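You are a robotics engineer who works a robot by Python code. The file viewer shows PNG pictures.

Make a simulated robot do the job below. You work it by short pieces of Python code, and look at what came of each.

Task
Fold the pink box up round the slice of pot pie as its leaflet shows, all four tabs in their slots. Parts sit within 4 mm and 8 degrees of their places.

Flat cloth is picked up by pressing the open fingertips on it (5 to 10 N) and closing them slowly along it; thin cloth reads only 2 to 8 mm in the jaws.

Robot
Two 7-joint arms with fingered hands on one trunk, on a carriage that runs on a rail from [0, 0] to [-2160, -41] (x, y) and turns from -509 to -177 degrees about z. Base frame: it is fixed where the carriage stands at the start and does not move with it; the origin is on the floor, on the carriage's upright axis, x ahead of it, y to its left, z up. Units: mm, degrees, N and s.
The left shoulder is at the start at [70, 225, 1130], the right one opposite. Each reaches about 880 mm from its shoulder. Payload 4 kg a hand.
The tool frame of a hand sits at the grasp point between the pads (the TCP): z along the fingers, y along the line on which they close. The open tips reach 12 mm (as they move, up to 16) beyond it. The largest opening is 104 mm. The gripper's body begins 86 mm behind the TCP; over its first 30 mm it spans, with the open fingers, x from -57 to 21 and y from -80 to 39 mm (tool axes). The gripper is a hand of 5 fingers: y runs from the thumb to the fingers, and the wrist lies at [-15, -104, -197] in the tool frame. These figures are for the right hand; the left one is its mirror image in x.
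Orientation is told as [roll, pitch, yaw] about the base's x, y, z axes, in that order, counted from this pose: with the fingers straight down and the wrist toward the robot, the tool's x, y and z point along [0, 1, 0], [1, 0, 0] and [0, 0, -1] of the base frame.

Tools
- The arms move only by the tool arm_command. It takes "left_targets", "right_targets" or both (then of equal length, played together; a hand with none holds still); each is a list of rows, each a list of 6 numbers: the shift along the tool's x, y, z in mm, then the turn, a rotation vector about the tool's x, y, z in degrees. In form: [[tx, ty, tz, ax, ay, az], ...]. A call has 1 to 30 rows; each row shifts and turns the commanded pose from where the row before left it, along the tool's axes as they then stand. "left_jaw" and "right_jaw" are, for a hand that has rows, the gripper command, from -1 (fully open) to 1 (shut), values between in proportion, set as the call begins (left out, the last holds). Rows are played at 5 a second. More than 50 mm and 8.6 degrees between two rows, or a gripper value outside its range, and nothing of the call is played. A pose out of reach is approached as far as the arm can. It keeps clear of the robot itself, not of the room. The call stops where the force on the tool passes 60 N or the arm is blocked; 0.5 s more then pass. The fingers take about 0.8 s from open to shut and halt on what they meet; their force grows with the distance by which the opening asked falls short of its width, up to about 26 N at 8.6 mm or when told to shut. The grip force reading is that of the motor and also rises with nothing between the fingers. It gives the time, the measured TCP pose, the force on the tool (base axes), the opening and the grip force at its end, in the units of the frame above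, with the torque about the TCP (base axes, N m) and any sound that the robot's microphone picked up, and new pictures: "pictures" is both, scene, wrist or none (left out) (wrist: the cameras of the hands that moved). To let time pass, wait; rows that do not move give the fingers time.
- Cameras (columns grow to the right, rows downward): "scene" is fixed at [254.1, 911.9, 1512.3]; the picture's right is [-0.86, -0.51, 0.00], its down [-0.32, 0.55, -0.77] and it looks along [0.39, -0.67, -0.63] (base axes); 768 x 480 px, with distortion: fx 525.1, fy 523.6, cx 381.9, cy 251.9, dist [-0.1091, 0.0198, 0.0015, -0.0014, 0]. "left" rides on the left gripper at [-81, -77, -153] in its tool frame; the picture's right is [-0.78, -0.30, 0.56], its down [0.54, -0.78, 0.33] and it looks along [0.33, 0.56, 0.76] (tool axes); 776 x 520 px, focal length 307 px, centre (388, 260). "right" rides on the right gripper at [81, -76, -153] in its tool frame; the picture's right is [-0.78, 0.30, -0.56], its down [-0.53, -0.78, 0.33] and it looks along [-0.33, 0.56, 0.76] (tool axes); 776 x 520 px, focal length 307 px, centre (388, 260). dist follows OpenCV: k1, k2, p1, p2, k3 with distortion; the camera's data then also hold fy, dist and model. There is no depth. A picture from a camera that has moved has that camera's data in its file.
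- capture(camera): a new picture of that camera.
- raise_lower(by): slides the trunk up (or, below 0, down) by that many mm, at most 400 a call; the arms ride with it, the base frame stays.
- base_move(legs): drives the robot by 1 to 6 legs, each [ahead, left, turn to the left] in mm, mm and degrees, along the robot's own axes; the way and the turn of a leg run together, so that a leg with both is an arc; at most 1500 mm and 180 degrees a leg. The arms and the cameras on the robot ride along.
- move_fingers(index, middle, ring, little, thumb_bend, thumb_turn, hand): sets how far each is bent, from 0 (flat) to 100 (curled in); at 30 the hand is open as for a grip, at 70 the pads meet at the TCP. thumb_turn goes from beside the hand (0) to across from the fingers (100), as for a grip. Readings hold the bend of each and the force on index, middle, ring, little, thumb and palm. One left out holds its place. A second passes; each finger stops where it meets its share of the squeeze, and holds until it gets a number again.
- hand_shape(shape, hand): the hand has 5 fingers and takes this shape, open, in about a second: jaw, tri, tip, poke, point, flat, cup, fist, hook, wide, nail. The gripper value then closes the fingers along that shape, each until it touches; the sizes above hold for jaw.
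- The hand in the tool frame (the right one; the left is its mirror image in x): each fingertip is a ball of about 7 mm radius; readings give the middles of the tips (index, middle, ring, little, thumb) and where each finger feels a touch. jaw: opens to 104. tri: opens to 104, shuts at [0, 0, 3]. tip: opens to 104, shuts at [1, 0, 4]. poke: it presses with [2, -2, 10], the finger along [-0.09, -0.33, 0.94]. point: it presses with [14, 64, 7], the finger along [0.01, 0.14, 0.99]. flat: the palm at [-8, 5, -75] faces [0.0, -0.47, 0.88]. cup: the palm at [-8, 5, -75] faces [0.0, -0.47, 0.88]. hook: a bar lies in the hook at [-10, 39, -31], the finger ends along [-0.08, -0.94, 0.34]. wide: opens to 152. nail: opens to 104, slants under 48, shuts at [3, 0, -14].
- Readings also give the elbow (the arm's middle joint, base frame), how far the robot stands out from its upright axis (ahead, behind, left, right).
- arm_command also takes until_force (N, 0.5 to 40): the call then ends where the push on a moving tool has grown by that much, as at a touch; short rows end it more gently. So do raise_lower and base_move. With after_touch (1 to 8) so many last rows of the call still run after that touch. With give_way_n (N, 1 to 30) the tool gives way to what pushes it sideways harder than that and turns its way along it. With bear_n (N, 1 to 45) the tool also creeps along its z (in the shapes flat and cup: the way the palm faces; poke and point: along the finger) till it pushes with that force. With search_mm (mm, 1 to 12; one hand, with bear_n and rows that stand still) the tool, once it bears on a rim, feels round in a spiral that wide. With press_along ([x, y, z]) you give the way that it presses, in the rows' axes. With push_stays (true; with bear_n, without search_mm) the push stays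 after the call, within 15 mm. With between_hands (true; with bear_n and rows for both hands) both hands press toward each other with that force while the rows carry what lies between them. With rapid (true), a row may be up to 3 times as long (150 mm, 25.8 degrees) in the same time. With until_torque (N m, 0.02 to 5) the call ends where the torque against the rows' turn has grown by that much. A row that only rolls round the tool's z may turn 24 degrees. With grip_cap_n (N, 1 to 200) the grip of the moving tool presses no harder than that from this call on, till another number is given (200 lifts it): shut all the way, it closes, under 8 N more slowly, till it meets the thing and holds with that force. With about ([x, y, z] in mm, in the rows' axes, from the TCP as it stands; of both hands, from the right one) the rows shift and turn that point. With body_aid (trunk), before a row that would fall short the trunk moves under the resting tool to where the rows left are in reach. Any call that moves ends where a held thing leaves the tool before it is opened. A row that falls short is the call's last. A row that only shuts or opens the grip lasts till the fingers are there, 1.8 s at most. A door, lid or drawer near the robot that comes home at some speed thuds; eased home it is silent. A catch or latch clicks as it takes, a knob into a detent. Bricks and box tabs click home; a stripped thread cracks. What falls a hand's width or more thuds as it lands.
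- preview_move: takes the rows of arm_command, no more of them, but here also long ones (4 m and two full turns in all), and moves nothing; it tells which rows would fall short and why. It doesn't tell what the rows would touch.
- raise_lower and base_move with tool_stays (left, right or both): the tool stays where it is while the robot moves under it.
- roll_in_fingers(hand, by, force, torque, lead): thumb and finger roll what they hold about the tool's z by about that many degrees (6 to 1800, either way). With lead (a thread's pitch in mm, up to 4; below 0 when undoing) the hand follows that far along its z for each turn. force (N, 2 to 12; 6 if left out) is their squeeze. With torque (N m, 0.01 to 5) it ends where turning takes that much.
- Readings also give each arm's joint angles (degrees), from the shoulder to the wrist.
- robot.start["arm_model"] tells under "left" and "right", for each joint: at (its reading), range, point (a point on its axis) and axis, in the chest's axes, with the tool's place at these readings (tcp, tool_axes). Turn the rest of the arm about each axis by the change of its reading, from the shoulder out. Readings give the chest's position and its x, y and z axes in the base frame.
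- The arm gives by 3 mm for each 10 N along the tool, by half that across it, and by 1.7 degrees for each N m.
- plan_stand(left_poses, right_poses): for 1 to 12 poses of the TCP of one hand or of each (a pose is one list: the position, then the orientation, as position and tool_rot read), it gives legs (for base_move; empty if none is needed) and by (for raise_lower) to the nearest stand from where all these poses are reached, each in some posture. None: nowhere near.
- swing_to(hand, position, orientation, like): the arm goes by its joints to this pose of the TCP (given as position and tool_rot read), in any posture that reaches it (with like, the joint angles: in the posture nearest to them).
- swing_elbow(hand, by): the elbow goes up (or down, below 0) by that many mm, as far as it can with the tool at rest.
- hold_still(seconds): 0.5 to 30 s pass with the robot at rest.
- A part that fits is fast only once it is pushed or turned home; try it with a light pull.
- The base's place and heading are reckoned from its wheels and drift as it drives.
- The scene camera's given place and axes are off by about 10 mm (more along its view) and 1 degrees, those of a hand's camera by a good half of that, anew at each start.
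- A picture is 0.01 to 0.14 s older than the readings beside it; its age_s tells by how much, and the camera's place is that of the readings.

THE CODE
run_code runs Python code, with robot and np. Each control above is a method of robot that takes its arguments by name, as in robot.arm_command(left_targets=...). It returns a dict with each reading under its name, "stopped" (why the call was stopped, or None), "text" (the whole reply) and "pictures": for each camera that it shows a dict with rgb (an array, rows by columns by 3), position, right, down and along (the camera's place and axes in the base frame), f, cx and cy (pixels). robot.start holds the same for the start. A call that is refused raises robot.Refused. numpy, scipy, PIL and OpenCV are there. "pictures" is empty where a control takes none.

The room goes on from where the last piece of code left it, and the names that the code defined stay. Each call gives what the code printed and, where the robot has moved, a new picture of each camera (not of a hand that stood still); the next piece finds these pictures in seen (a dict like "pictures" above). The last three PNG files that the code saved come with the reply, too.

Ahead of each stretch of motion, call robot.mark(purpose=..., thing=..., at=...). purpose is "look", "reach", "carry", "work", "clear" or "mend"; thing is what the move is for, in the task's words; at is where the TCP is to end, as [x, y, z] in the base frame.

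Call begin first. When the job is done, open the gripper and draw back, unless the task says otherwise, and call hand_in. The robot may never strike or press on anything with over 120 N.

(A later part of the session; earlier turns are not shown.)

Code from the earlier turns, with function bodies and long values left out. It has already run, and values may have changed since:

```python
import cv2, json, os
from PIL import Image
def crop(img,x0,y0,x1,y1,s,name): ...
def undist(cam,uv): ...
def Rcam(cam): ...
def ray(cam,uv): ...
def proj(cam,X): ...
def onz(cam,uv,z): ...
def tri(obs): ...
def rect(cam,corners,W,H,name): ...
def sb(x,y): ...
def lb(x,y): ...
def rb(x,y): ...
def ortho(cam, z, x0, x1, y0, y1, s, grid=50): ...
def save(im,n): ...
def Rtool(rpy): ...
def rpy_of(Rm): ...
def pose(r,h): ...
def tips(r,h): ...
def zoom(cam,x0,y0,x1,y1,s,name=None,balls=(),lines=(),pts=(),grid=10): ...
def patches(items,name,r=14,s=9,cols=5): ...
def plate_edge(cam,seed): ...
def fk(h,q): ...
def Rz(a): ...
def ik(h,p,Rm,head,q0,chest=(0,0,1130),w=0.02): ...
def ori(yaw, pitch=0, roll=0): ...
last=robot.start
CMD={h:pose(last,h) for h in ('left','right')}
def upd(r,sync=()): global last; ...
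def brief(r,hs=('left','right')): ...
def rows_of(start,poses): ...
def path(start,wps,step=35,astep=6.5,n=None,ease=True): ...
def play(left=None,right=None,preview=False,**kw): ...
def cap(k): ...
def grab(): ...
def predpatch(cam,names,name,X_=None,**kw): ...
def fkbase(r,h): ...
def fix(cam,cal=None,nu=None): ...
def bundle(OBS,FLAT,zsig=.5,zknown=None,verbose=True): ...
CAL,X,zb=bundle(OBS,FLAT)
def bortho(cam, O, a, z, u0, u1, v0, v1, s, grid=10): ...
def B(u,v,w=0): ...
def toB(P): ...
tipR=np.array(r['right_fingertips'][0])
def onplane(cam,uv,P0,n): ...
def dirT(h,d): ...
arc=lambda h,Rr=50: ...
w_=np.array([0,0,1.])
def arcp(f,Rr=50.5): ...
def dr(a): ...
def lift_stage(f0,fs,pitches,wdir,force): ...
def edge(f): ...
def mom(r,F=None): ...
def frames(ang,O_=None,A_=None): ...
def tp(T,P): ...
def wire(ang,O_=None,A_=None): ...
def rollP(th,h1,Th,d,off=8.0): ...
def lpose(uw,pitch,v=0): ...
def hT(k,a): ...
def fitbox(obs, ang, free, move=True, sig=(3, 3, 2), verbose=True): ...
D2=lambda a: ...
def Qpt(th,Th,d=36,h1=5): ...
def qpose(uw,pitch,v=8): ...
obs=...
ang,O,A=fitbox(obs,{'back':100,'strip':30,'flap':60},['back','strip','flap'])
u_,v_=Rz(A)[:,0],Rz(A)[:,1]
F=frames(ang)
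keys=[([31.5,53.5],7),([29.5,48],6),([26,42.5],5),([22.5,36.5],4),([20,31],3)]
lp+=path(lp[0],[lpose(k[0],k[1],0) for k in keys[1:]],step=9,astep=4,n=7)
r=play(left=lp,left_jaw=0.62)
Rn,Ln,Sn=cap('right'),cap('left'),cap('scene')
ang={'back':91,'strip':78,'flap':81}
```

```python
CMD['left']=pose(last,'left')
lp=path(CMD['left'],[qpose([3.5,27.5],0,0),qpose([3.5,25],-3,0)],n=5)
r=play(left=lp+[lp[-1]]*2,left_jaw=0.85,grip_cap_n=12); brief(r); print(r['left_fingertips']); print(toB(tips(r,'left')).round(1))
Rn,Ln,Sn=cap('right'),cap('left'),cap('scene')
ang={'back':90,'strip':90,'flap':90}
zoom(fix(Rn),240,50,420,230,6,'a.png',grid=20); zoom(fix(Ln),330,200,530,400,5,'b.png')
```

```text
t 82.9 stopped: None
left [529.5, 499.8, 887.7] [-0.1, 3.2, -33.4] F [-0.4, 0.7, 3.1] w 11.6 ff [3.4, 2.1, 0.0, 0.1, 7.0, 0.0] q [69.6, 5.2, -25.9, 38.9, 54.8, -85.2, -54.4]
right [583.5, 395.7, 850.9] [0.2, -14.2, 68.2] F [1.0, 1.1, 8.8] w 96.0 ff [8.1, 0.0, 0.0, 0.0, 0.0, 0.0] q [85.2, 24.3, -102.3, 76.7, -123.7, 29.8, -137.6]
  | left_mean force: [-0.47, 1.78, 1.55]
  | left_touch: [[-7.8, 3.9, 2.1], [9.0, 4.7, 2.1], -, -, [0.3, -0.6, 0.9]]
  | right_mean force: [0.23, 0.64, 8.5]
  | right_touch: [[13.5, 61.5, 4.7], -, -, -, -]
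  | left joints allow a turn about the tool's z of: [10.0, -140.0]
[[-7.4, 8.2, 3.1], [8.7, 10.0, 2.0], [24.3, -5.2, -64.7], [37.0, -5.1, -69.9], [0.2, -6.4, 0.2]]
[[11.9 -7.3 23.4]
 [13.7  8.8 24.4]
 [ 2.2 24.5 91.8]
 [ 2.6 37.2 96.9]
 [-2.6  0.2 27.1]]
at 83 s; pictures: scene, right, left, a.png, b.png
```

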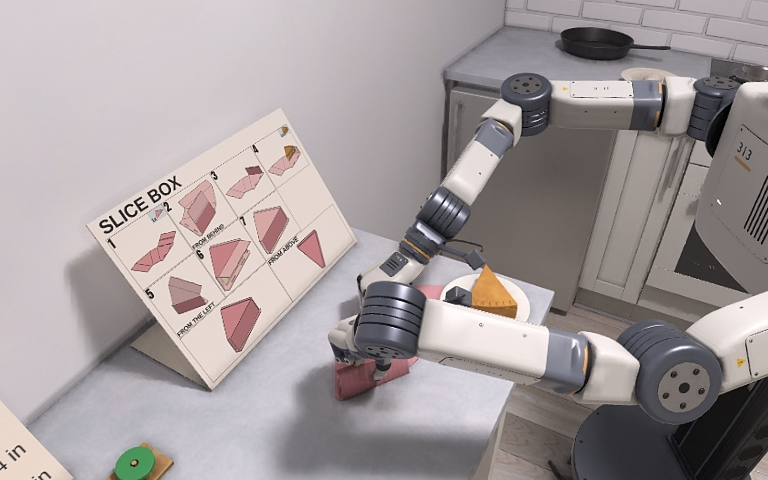

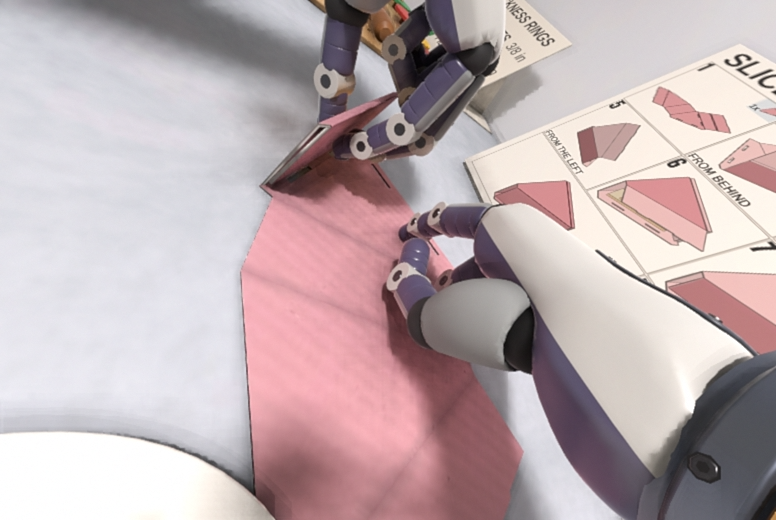

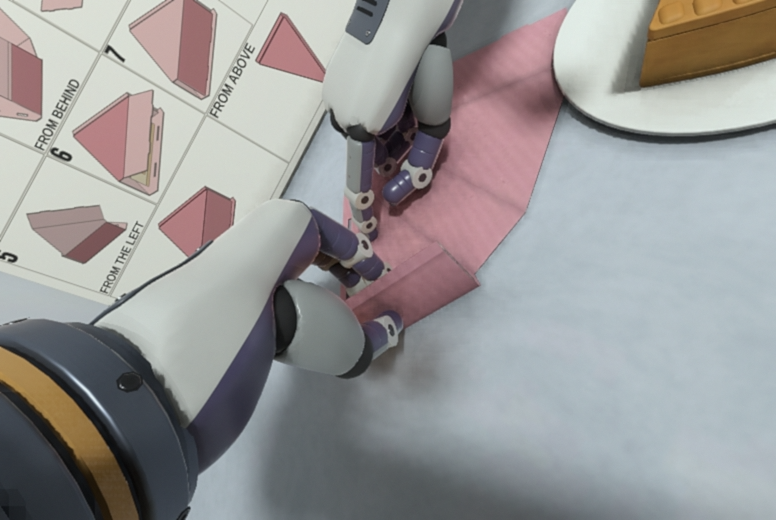

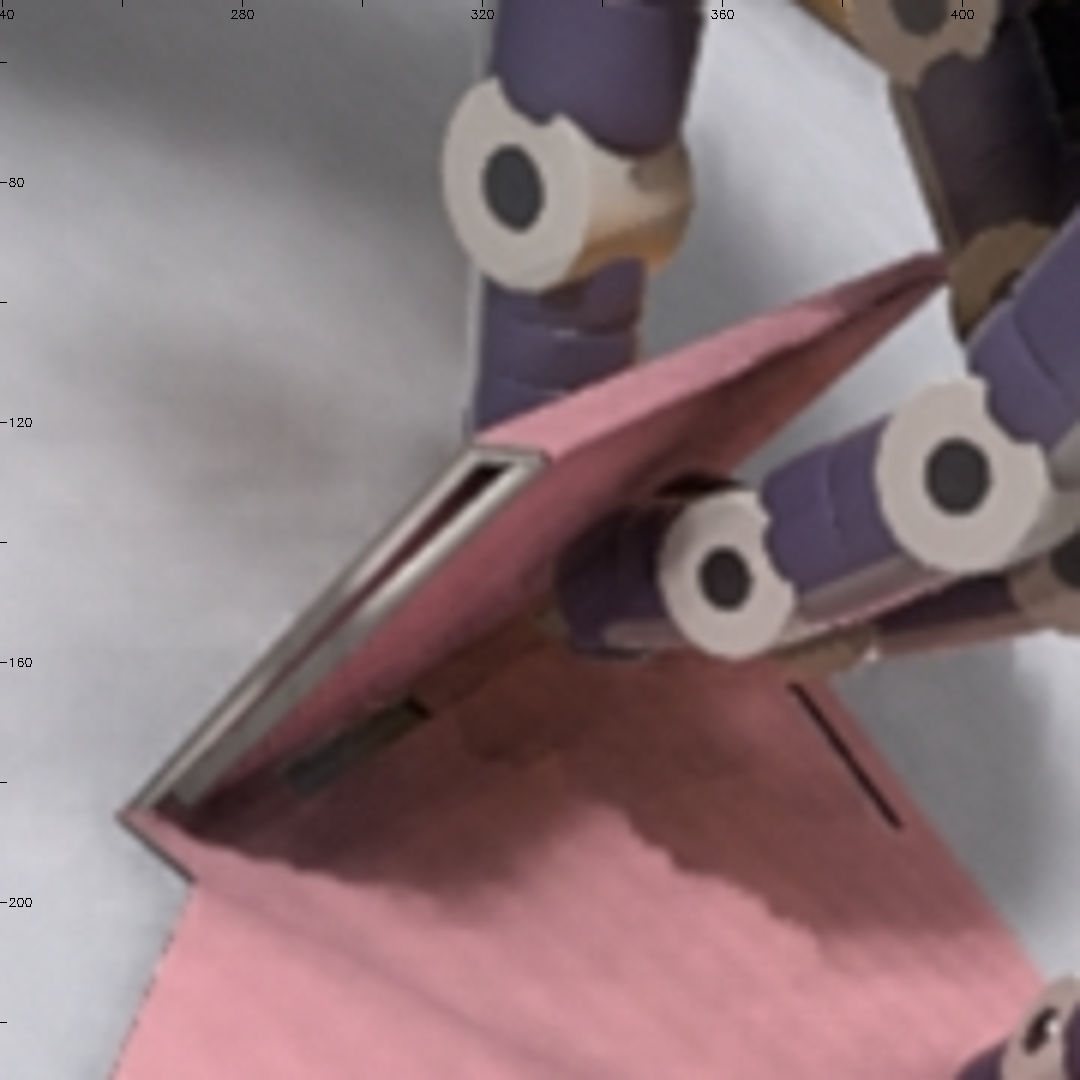

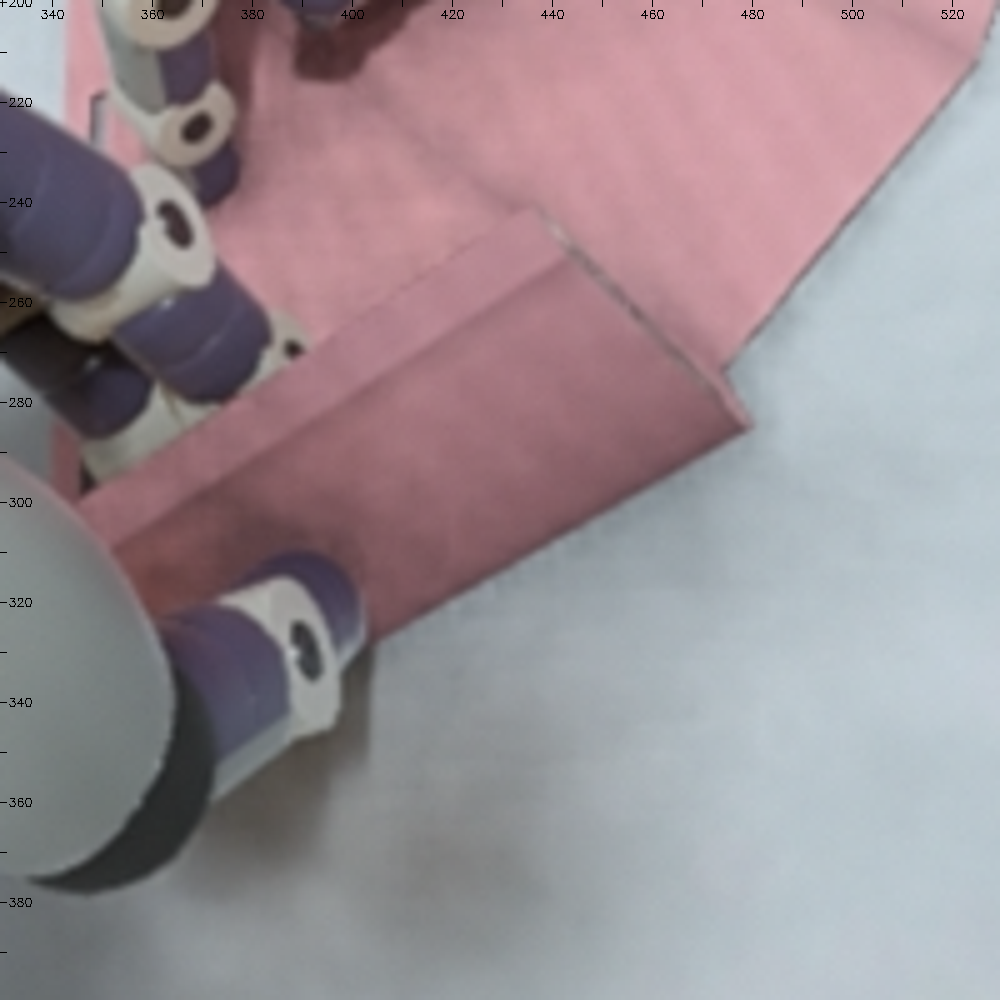

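```python
print(last['text'][-700:])
def vsec(cam,uvs,v=-55):
    return toB(onplane(fix(cam),uvs,B(0,v,0),v_)).round(1)
print(vsec(Rn,[[259.8,185.8],[262.5,184.3],[318.5,123.3],[331.3,126],[323.5,127],[319,127],[270.8,183.8],[268,182],[271.5,196.5]]))
print(toB(onz(fix(Rn),[[286,178.5],[290,182],[308.5,166],[311.5,169],[271.3,196.5]],zb)).round(1))
zoom(fix(Rn),250,150,350,210,12,'a.png',grid=10)
im=cv2.convertScaleAbs(np.array(Image.open('a.png')),alpha=1.9,beta=-20); save(im,'a.png')
```

```text
right_bend: [29.0, 100.0, 100.0, 100.0, 99.0, 87.0]
right_finger forces: [8.1, 0.0, 0.0, 0.0, 0.0, 0.0]
right_fingertips: [[14.6, 62.5, -0.2], [-9.1, -7.0, -57.8], [-24.3, -10.3, -63.1], [-37.3, -9.9, -67.4], [18.2, 31.0, -27.7]]
right_touch: [[13.5, 61.5, 4.7], -, -, -, -]
right_joint angles: [85.2, 24.3, -102.3, 76.7, -123.7, 29.8, -137.6]
right_elbow: [516.0, -57.3, 1099.1]
left joints allow a turn about the tool's z of: [10.0, -140.0]
trunk travel left (down, up): [-624.0, 316.0]
robot x, y, heading: [0.9, -0.2, 35.6]
stands out: [790.0, 2032.0, 1454.0, 422.0]
chest position: [-1.2, -0.2, 1129.3]
chest axes: [[0.8127, 0.5827, 0.0014], [-0.5827, 0.8127, -0.0001], [-0.0012, -0.0007, 1.0]]
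[[  0.4 -55.   -0.7]
 [  1.2 -55.    1.4]
 [  9.6 -55.   49.3]
 [ 14.6 -55.   52.5]
 [ 12.1 -55.   49.6]
 [ 10.5 -55.   48.1]
 [  4.7 -55.    5.4]
 [  3.  -55.    5.1]
 [  8.1 -55.   -1. ]]
[[  4.4 -37.1   0. ]
 [  7.3 -37.    0. ]
 [  5.1 -13.    0. ]
 [  7.6 -13.2   0. ]
 [  8.4 -56.2   0. ]]
at 83 s; pictures: a.png
```

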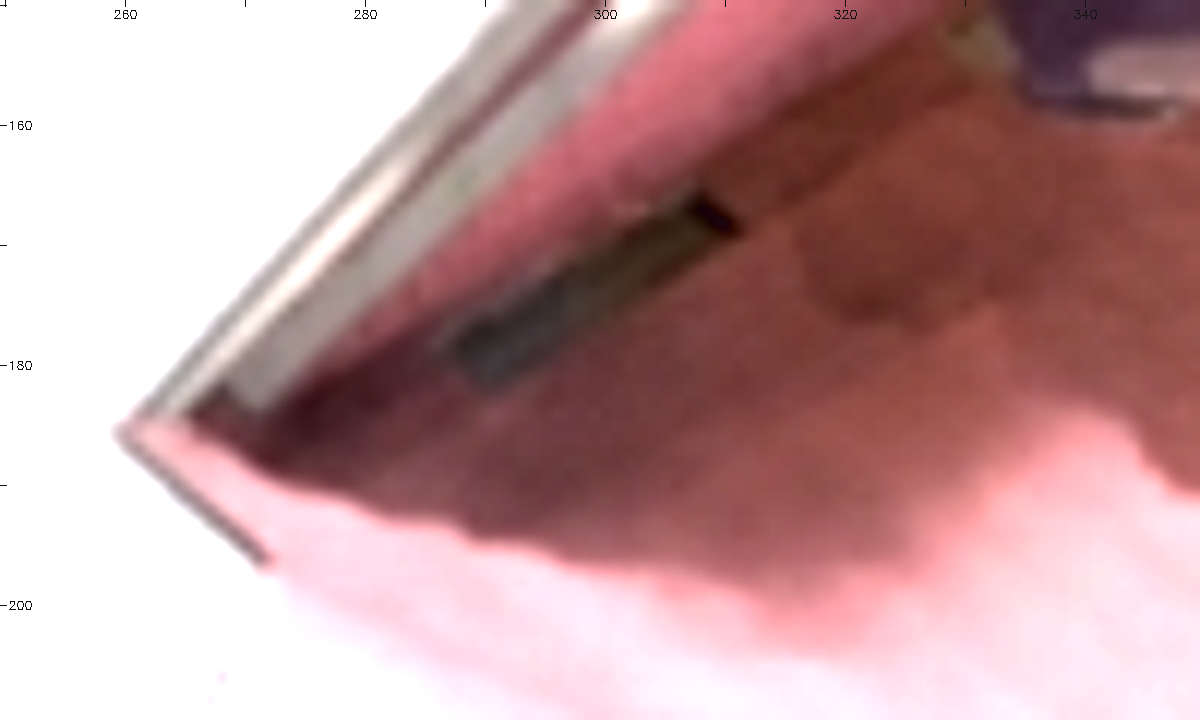

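```python
CMD['left']=pose(last,'left'); p,Rm=CMD['left']
lp=[(p-u_*a-w_*b,Rm) for a,b in ((2,0),(4,0),(4.5,0.5),(4.5,2),(4.5,4),(4.5,6),(4.5,8),(4.5,9))]
r=play(left=lp,left_jaw=1,grip_cap_n=16); brief(r); print(r['left_fingertips']); print(toB(tips(r,'left')).round(1))
Rn=cap('right')
zoom(fix(Rn),240,70,400,210,7,'a.png',grid=10)
```

```text
t 84.6 stopped: None
left [526.7, 500.9, 887.5] [0.1, 2.9, -33.4] F [0.6, -0.7, 11.7] w 9.3 ff [6.6, 5.1, 0.1, 0.1, 12.2, 0.1] q [69.1, 5.7, -25.6, 39.7, 55.0, -85.2, -54.6]
right [582.3, 395.3, 850.3] [0.2, -14.1, 68.2] F [0.9, 1.3, 7.8] w 96.0 ff [7.9, 0.1, 0.0, 0.1, 0.0, 0.0] q [85.2, 24.2, -102.4, 76.6, -123.6, 29.9, -137.7]
  | left_touch: [[-7.6, 4.5, 2.8], [9.4, 4.4, 2.0], -, -, [0.0, -0.8, 0.7]]
  | right_touch: [[14.3, 62.0, 4.2], -, -, -, -]
  | left joints allow a turn about the tool's z of: [10.0, -140.0]
[[-7.6, 7.9, 2.6], [8.8, 8.8, 2.0], [24.8, -3.6, -66.0], [37.0, -5.1, -69.9], [0.2, -6.2, 1.3]]
[[ 8.7 -8.2 23.7]
 [ 9.6  8.2 24.3]
 [ 0.6 24.1 92.9]
 [-0.7 36.3 96.9]
 [-5.4 -0.4 25.7]]
at 85 s; pictures: scene, a.png
```

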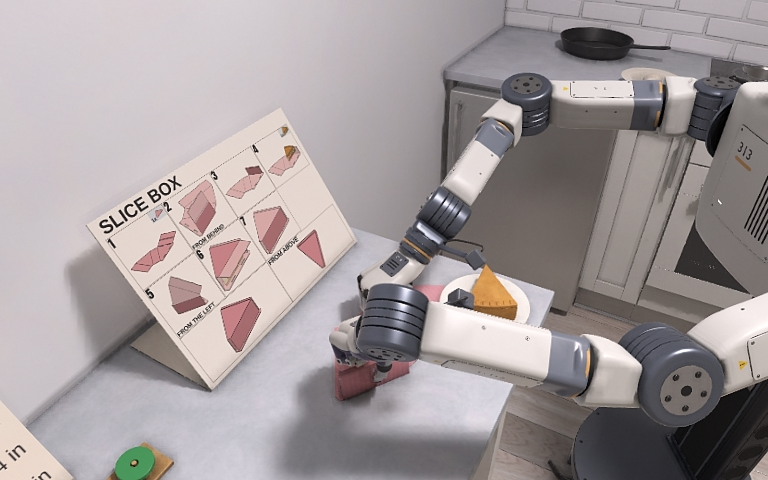

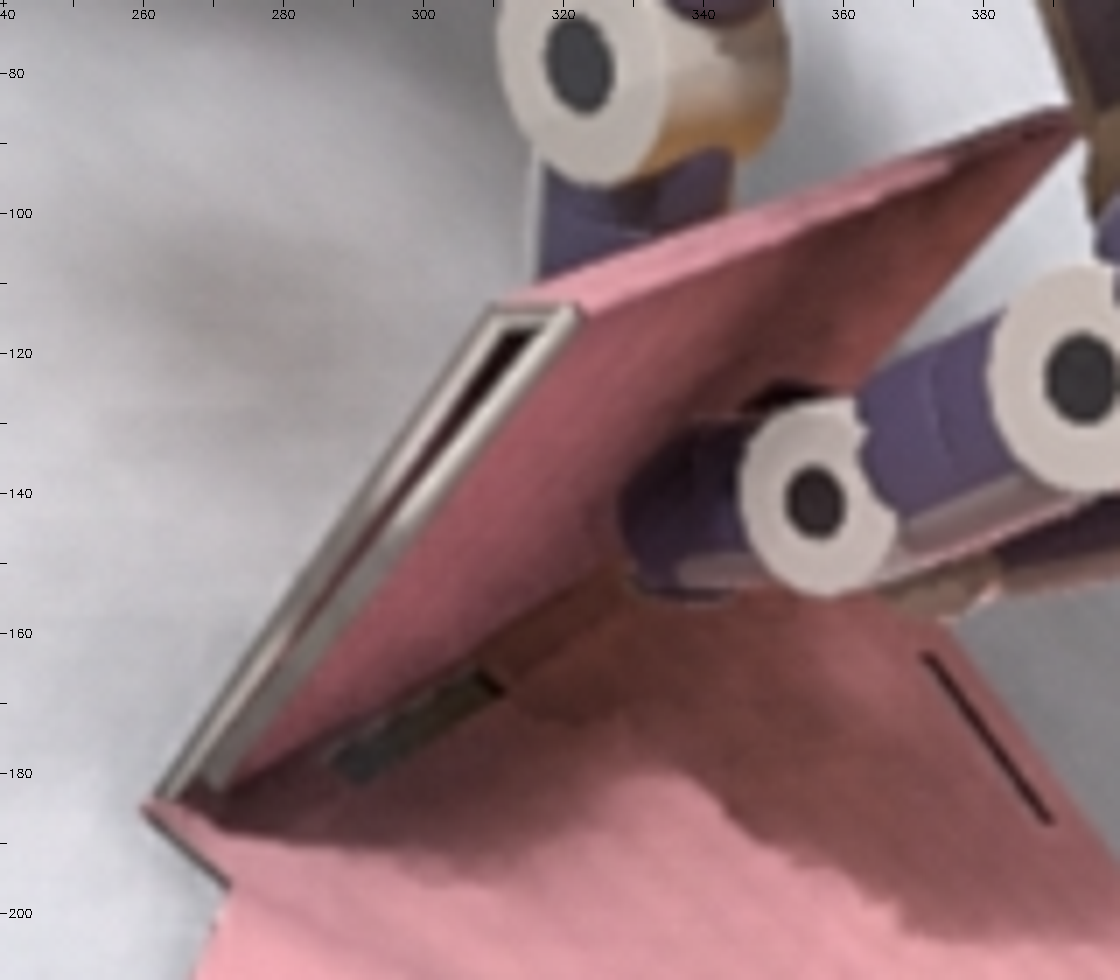

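```python
print(vsec(Rn,[[259.8,184.8],[309.5,113],[322.5,113.3],[317.5,116.3],[312.5,116.5],[271,182.5],[268.5,181],[272,196]]))
print(toB(onz(fix(Rn),[[286,178.5],[290,182],[308.5,165],[311.5,168.5],[272,196]],zb)).round(1))
Ln=cap('left'); Sn=cap('scene')
ang={'back':94,'strip':50,'flap':132}
zoom(fix(Ln),330,200,530,400,5,'b.png',lines=wire(ang)); zoom(fix(Sn),320,340,430,410,9,'c.png',lines=wire(ang)); zoom(fix(Rn),240,70,400,210,7,'a.png',lines=wire(ang))
```

```text
[[  0.  -55.   -0. ]
 [  4.1 -55.   50.1]
 [  8.7 -55.   54.2]
 [  7.6 -55.   51.6]
 [  5.9 -55.   49.9]
 [  4.3 -55.    6.3]
 [  2.9 -55.    5.9]
 [  8.1 -55.   -0.4]]
[[  4.3 -36.9   0. ]
 [  7.2 -36.9   0. ]
 [  4.5 -12.    0. ]
 [  7.3 -12.7   0. ]
 [  8.2 -55.4   0. ]]
at 85 s; pictures: b.png, c.png, a.png
```

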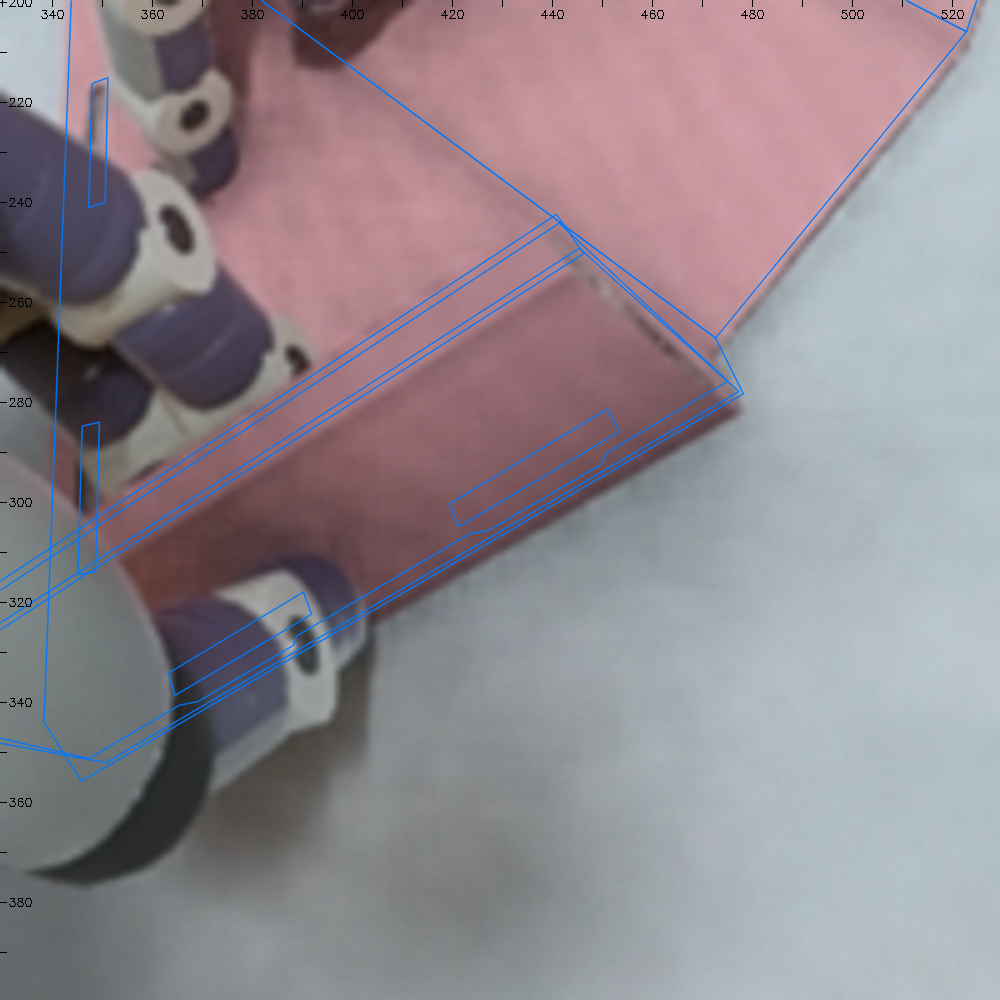

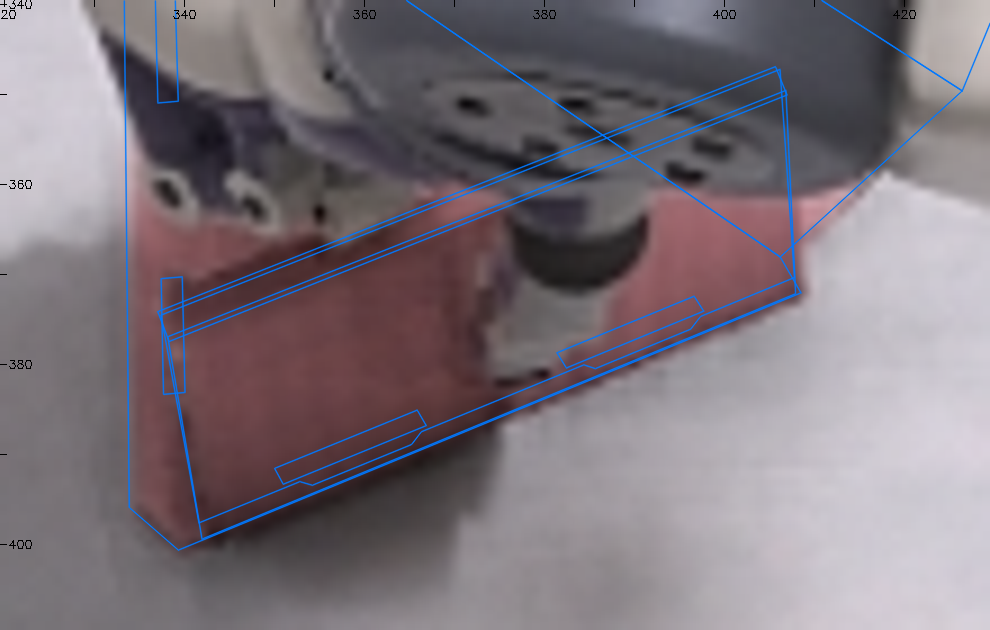

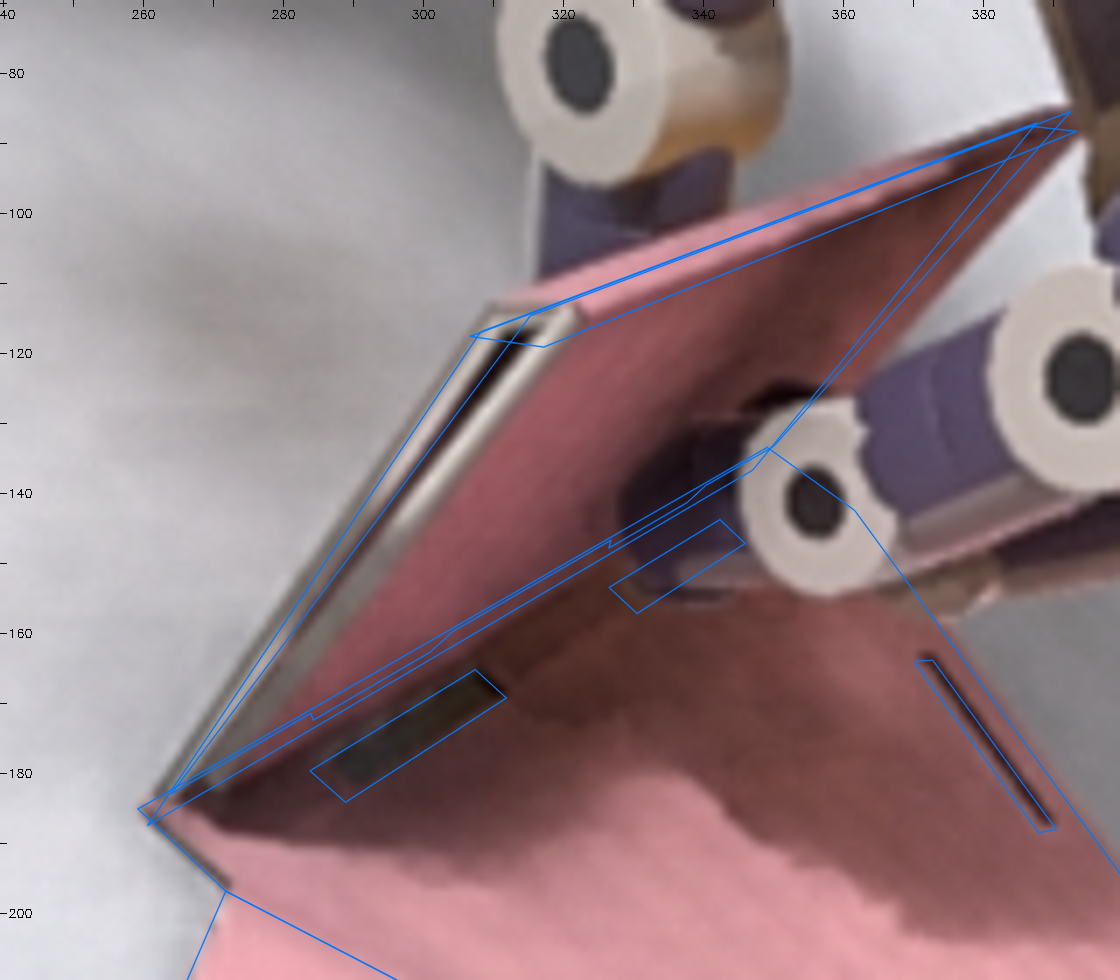

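```python
p,Rm=CMD['left']; CMD['right']=pose(last,'right'); pr,Rr_=CMD['right']
RH=ori(68,16)
tgt=B(2.5,-35,66)-RH@tipR
rp=[CMD['right']]*1+path(CMD['right'],[(pr+w_*18,Rr_),(B(62,-30,62)-RH@tipR,RH),(B(25,-37,78)-RH@tipR,RH),(B(4,-36,74)-RH@tipR,RH),(tgt,RH)],n=11)
lp=[(p+w_*2.5,Rm),(p+w_*5-u_*0.5,Rm)]
_=play(left=lp,right=rp,preview=True)
robot.mark(purpose='reach',thing='pink box: top fold of the back wall',at=tgt.round().tolist())
r=play(left=lp,right=rp,left_jaw=1-11.5/52,grip_cap_n=200); brief(r); print(r['left_fingertips']); print(toB(tips(r,'left')).round(1)); print(toB(tips(r,'right'))[0].round(1))
Rn,Ln,Sn=cap('right'),cap('left'),cap('scene')
zoom(fix(Rn),320,150,520,350,5,'a.png',grid=10); zoom(fix(Ln),330,180,530,380,5,'b.png',balls=[(tips(r,'right')[0],7)])
```

```text
every row is in reach
left fingertips at the last pose, as now bent (base frame): [[527.0, 492.0, 881.0], [537.0, 505.0, 882.0], [538.0, 524.0, 951.0], [544.0, 534.0, 955.0], [520.0, 506.0, 884.0]]
right fingertips at the last pose, as now bent (base frame): [[512.0, 473.0, 918.0], [501.0, 389.0, 957.0], [514.0, 379.0, 961.0], [525.0, 373.0, 965.0], [493.0, 440.0, 936.0]]
t 88.3 stopped: None
left [525.5, 504.1, 884.8] [-0.2, 3.2, -33.4] F [0.3, 0.5, -0.2] w 12.3 ff [1.4, 1.3, 0.0, 0.1, 3.0, 0.1] q [68.7, 6.0, -25.7, 40.3, 54.9, -85.7, -54.4]
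right [502.5, 411.0, 903.1] [-0.3, -14.4, 67.6] F [-0.1, 0.4, -0.2] w 96.0 ff [0.1, 0.0, 0.0, 0.1, 0.1, 0.1] q [88.7, 22.4, -98.6, 90.4, -133.2, 43.9, -122.7]
  | left_touch: [[-7.5, 4.4, 4.2], [10.6, 3.9, 3.1], -, -, [-0.2, -1.3, 0.1]]
  | left joints allow a turn about the tool's z of: [10.0, -140.0]
  | right joints allow a turn about the tool's z of: [140.0, -20.0]
[[-7.9, 9.4, 3.1], [9.3, 10.1, 2.4], [24.8, -3.6, -66.0], [37.0, -5.1, -69.9], [-0.3, -6.4, 1.0]]
[[ 7.4 -6.5 20.4]
 [ 8.1 10.7 21. ]
 [-1.8 26.5 90. ]
 [-3.2 38.7 94. ]
 [-8.3  1.1 23.4]]
[  4.6 -32.6  57.2]
at 88 s; pictures: scene, right, left, a.png, b.png
```

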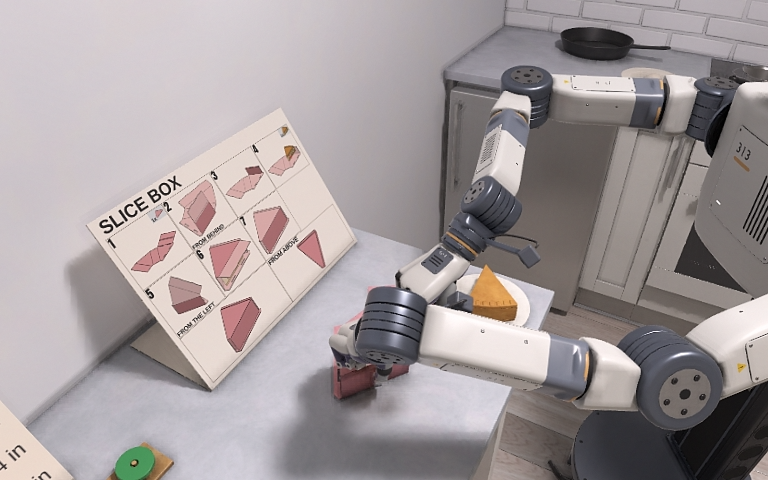

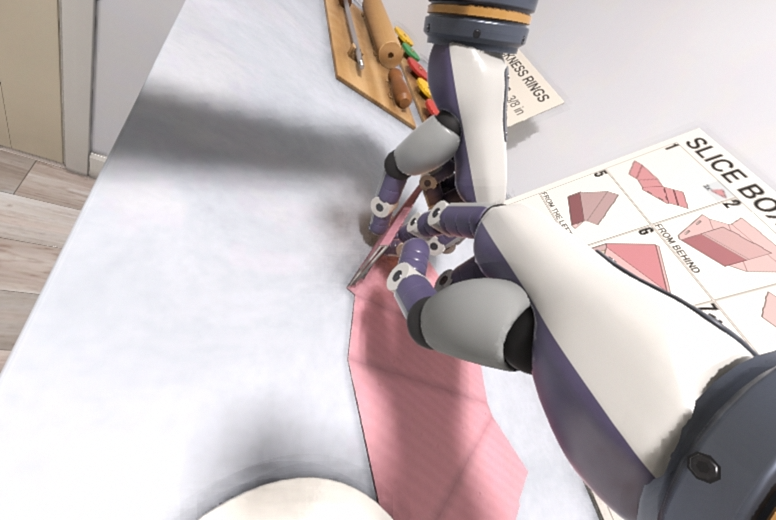

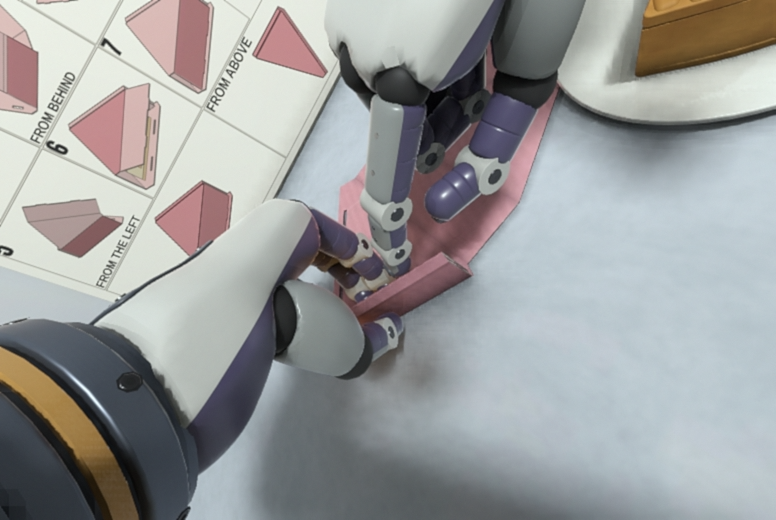

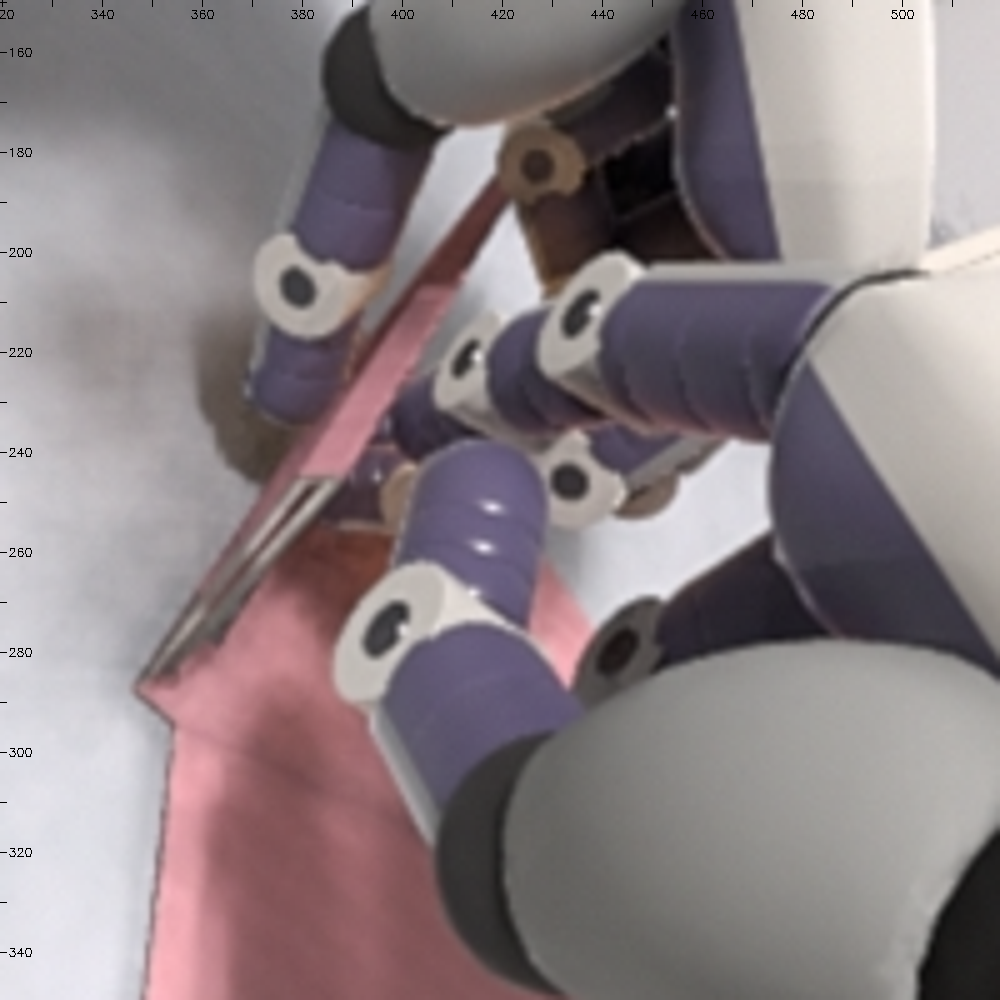

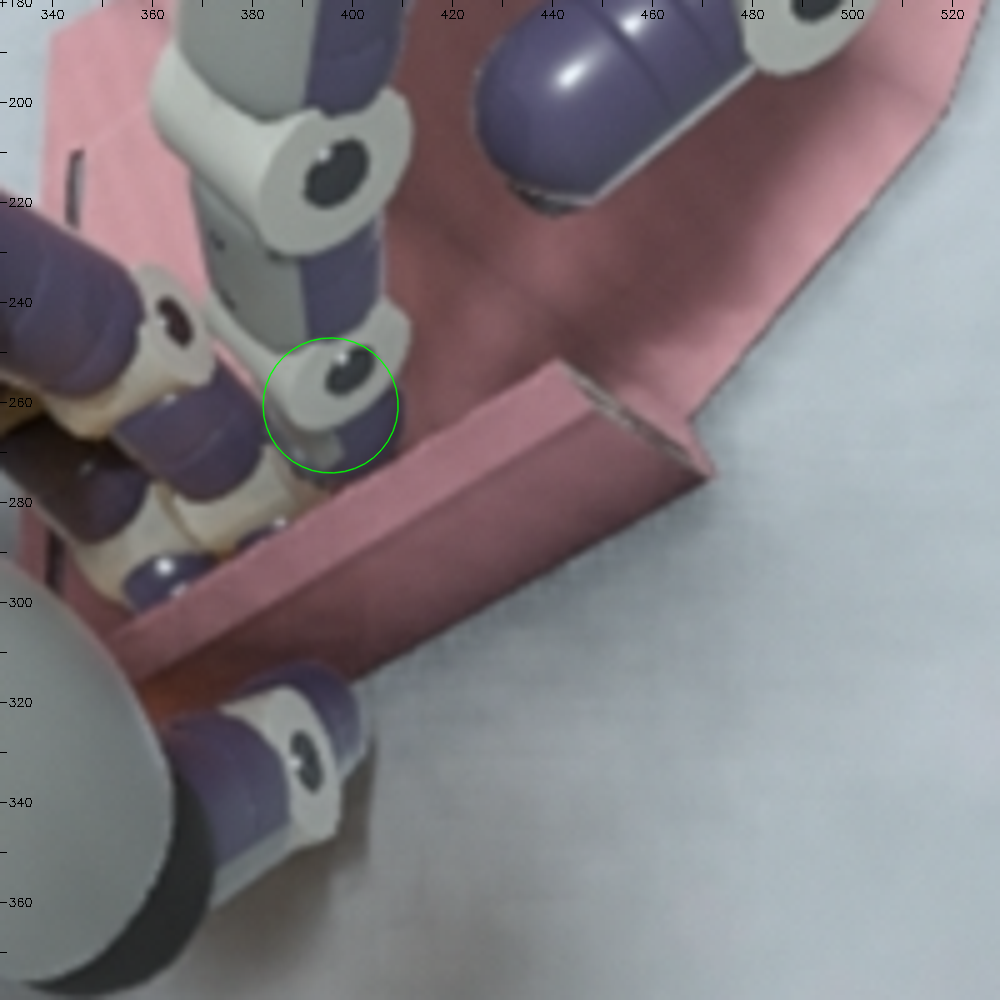

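```python
obs=[(Rn,[354,295],'floor',(8.5,-56)),(Rn,[349,358],'wallL',(26.5,-102.1)),(Rn,[527.5,473],'wallR',(207,-80.5)),(Rn,[346.5,287.5],'floor',(0,-55.5)),(Ln,[467,263.5],'floor',(8.5,-56)),(Ln,[519.5,201],'wallL',(26.5,-102.1)),(Ln,[339.8,187],'floor',(141,12.5))]
_,O,A=fitbox(obs,{},[]); u_,v_=Rz(A)[:,0],Rz(A)[:,1]
for n,a,b in (('ridge',[388.5,245],[441,251.5]),('H1 outer',[379.5,244.5],[447.5,260]),('base',[346.5,287.5],[472.5,274.5])):
    Xx,e=tri([(fix(Rn),a),(fix(Ln),b)]); print(n,toB(Xx).round(1),e)
print(vsec(Rn,[[388.5,245],[379.5,244.5],[346.5,287.5],[355,286],[352.5,284.5]]))
print(toB(tips(last,'right'))[0].round(1),toB(tips(last,'left'))[[0,1,4]].round(1))
zoom(fix(Rn),335,230,415,305,13,'a.png',grid=10)
```

```text
{} [526.8 502.5 860.8] -34.0 res [[-0.5, 0.5], [-2.5, 1.2], [-0.2, 0.2], [-1.3, 0.3], [-0.8, -0.4], [-2.4, 0.9], [-0.6, 0.1]]
ridge [ -3.1 -56.   55.3] [[-1.1, -0.2], [-1.0, -1.1]]
H1 outer [ -7.  -56.1  51.1] [[-0.7, -0.2], [-0.7, -0.7]]
base [ -0.2 -56.    1.2] [[-0.9, -0.2], [-0.8, -0.8]]
[[ -2.3 -55.   55.1]
 [ -6.5 -55.   50.6]
 [  0.6 -55.    0.6]
 [  3.9 -55.    7.6]
 [  1.8 -55.    7.1]]
[  4.8 -33.3  57.2] [[ 7.3 -7.2 20.4]
 [ 7.8 10.  21. ]
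 [-8.4  0.3 23.4]]
at 88 s; pictures: a.png
```

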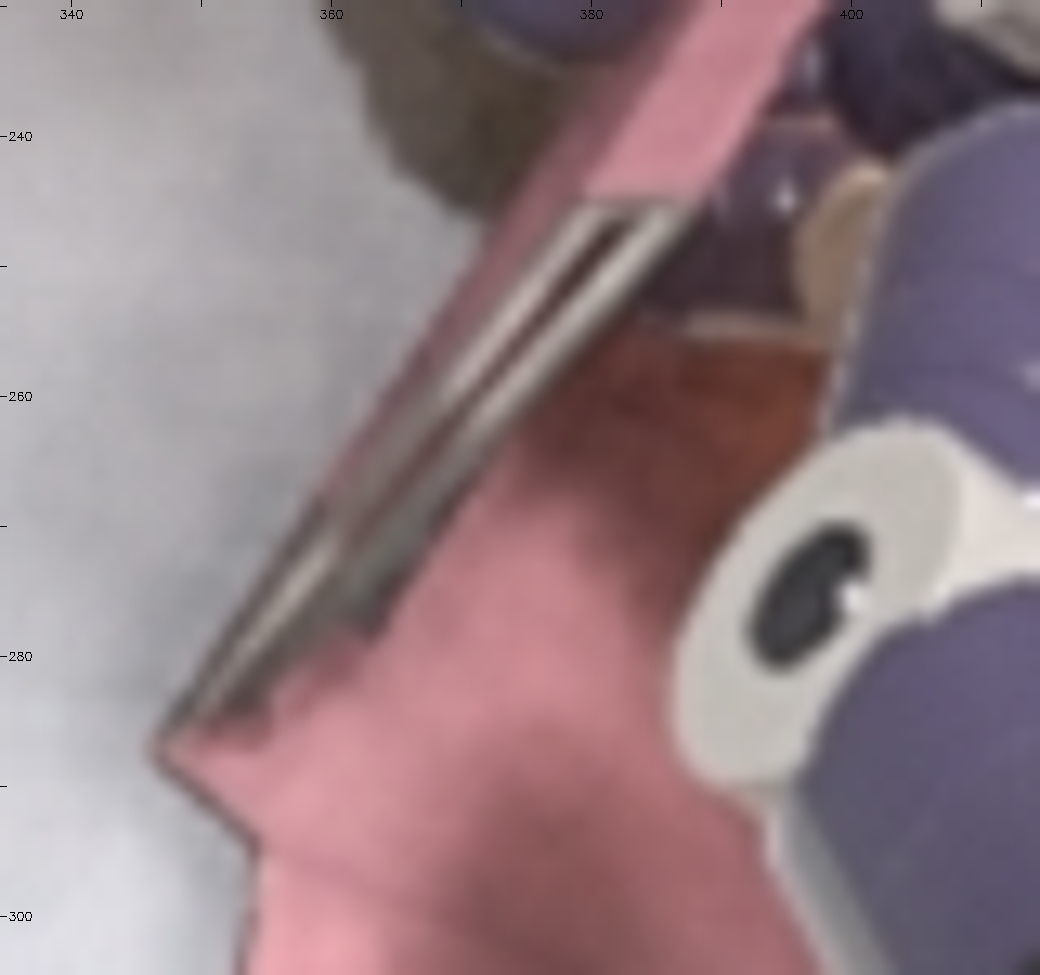

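```python
CMD['right']=pose(last,'right'); pr,Rr_=CMD['right']
rp=[(pr+u_*a+w_*b-v_*1,Rr_) for a,b in ((0.5,4),(-2,9),(-6,10),(-8.2,8),(-8.2,6))]
robot.mark(purpose='work',thing='pink box: press the back tabs into their slots',at=rp[-1][0].round().tolist())
r=play(right=rp); brief(r,['right']); print(toB(tips(r,'right'))[0].round(1))
CMD['right']=pose(last,'right')
r=play(right=[CMD['right']]*3,bear_n=3,press_along=dirT('right',[0,0,-1])); brief(r); print(toB(tips(r,'right'))[0].round(1))
Rn,Ln=cap('right'),cap('left')
zoom(fix(Rn),340,190,460,310,8,'a.png',grid=10); zoom(fix(Ln),330,200,500,350,6,'b.png',balls=[(tips(r,'right')[0],7)])
```

```text
t 89.6 stopped: None
right [494.2, 414.2, 908.0] [-0.3, -14.5, 67.6] F [-0.1, 0.9, 0.0] w 96.0 ff [0.0, 0.0, 0.0, 0.0, 0.0, 0.1] q [89.2, 21.6, -98.3, 90.9, -133.3, 45.2, -121.9]
  | left_touch: [[-8.0, 3.7, 3.8], [8.6, 3.8, 2.6], -, -, [-0.5, -1.0, -0.3]]
  | right joints allow a turn about the tool's z of: [140.0, -20.0]
[ -3.9 -35.3  62.2]
t 90.6 stopped: None
left [525.4, 503.8, 884.4] [-0.2, 3.2, -33.4] F [0.1, 0.8, -0.9] w 12.5 ff [1.5, 1.5, 0.0, 0.0, 2.8, 0.0] q [68.7, 6.0, -25.7, 40.2, 54.9, -85.6, -54.4]
right [492.7, 414.9, 905.0] [-0.2, -14.6, 67.7] F [0.1, 0.1, 1.6] w 96.0 ff [1.8, 0.0, 0.0, 0.0, 0.1, 0.0] q [88.7, 21.6, -98.3, 90.9, -134.1, 44.9, -121.5]
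  | left_mean force: [0.16, 0.43, -0.55]
  | left_touch: [[-8.6, 4.3, 4.2], [10.0, 3.8, 2.8], -, -, [0.4, -1.2, -1.0]]
  | right_mean force: [-0.23, 0.12, 0.92]
  | right_touch: [[12.4, 60.8, 4.8], -, -, -, -]
  | right joints allow a turn about the tool's z of: [140.0, -20.0]
[ -5.5 -35.1  59.9]
at 91 s; pictures: scene, right, a.png, b.png
```

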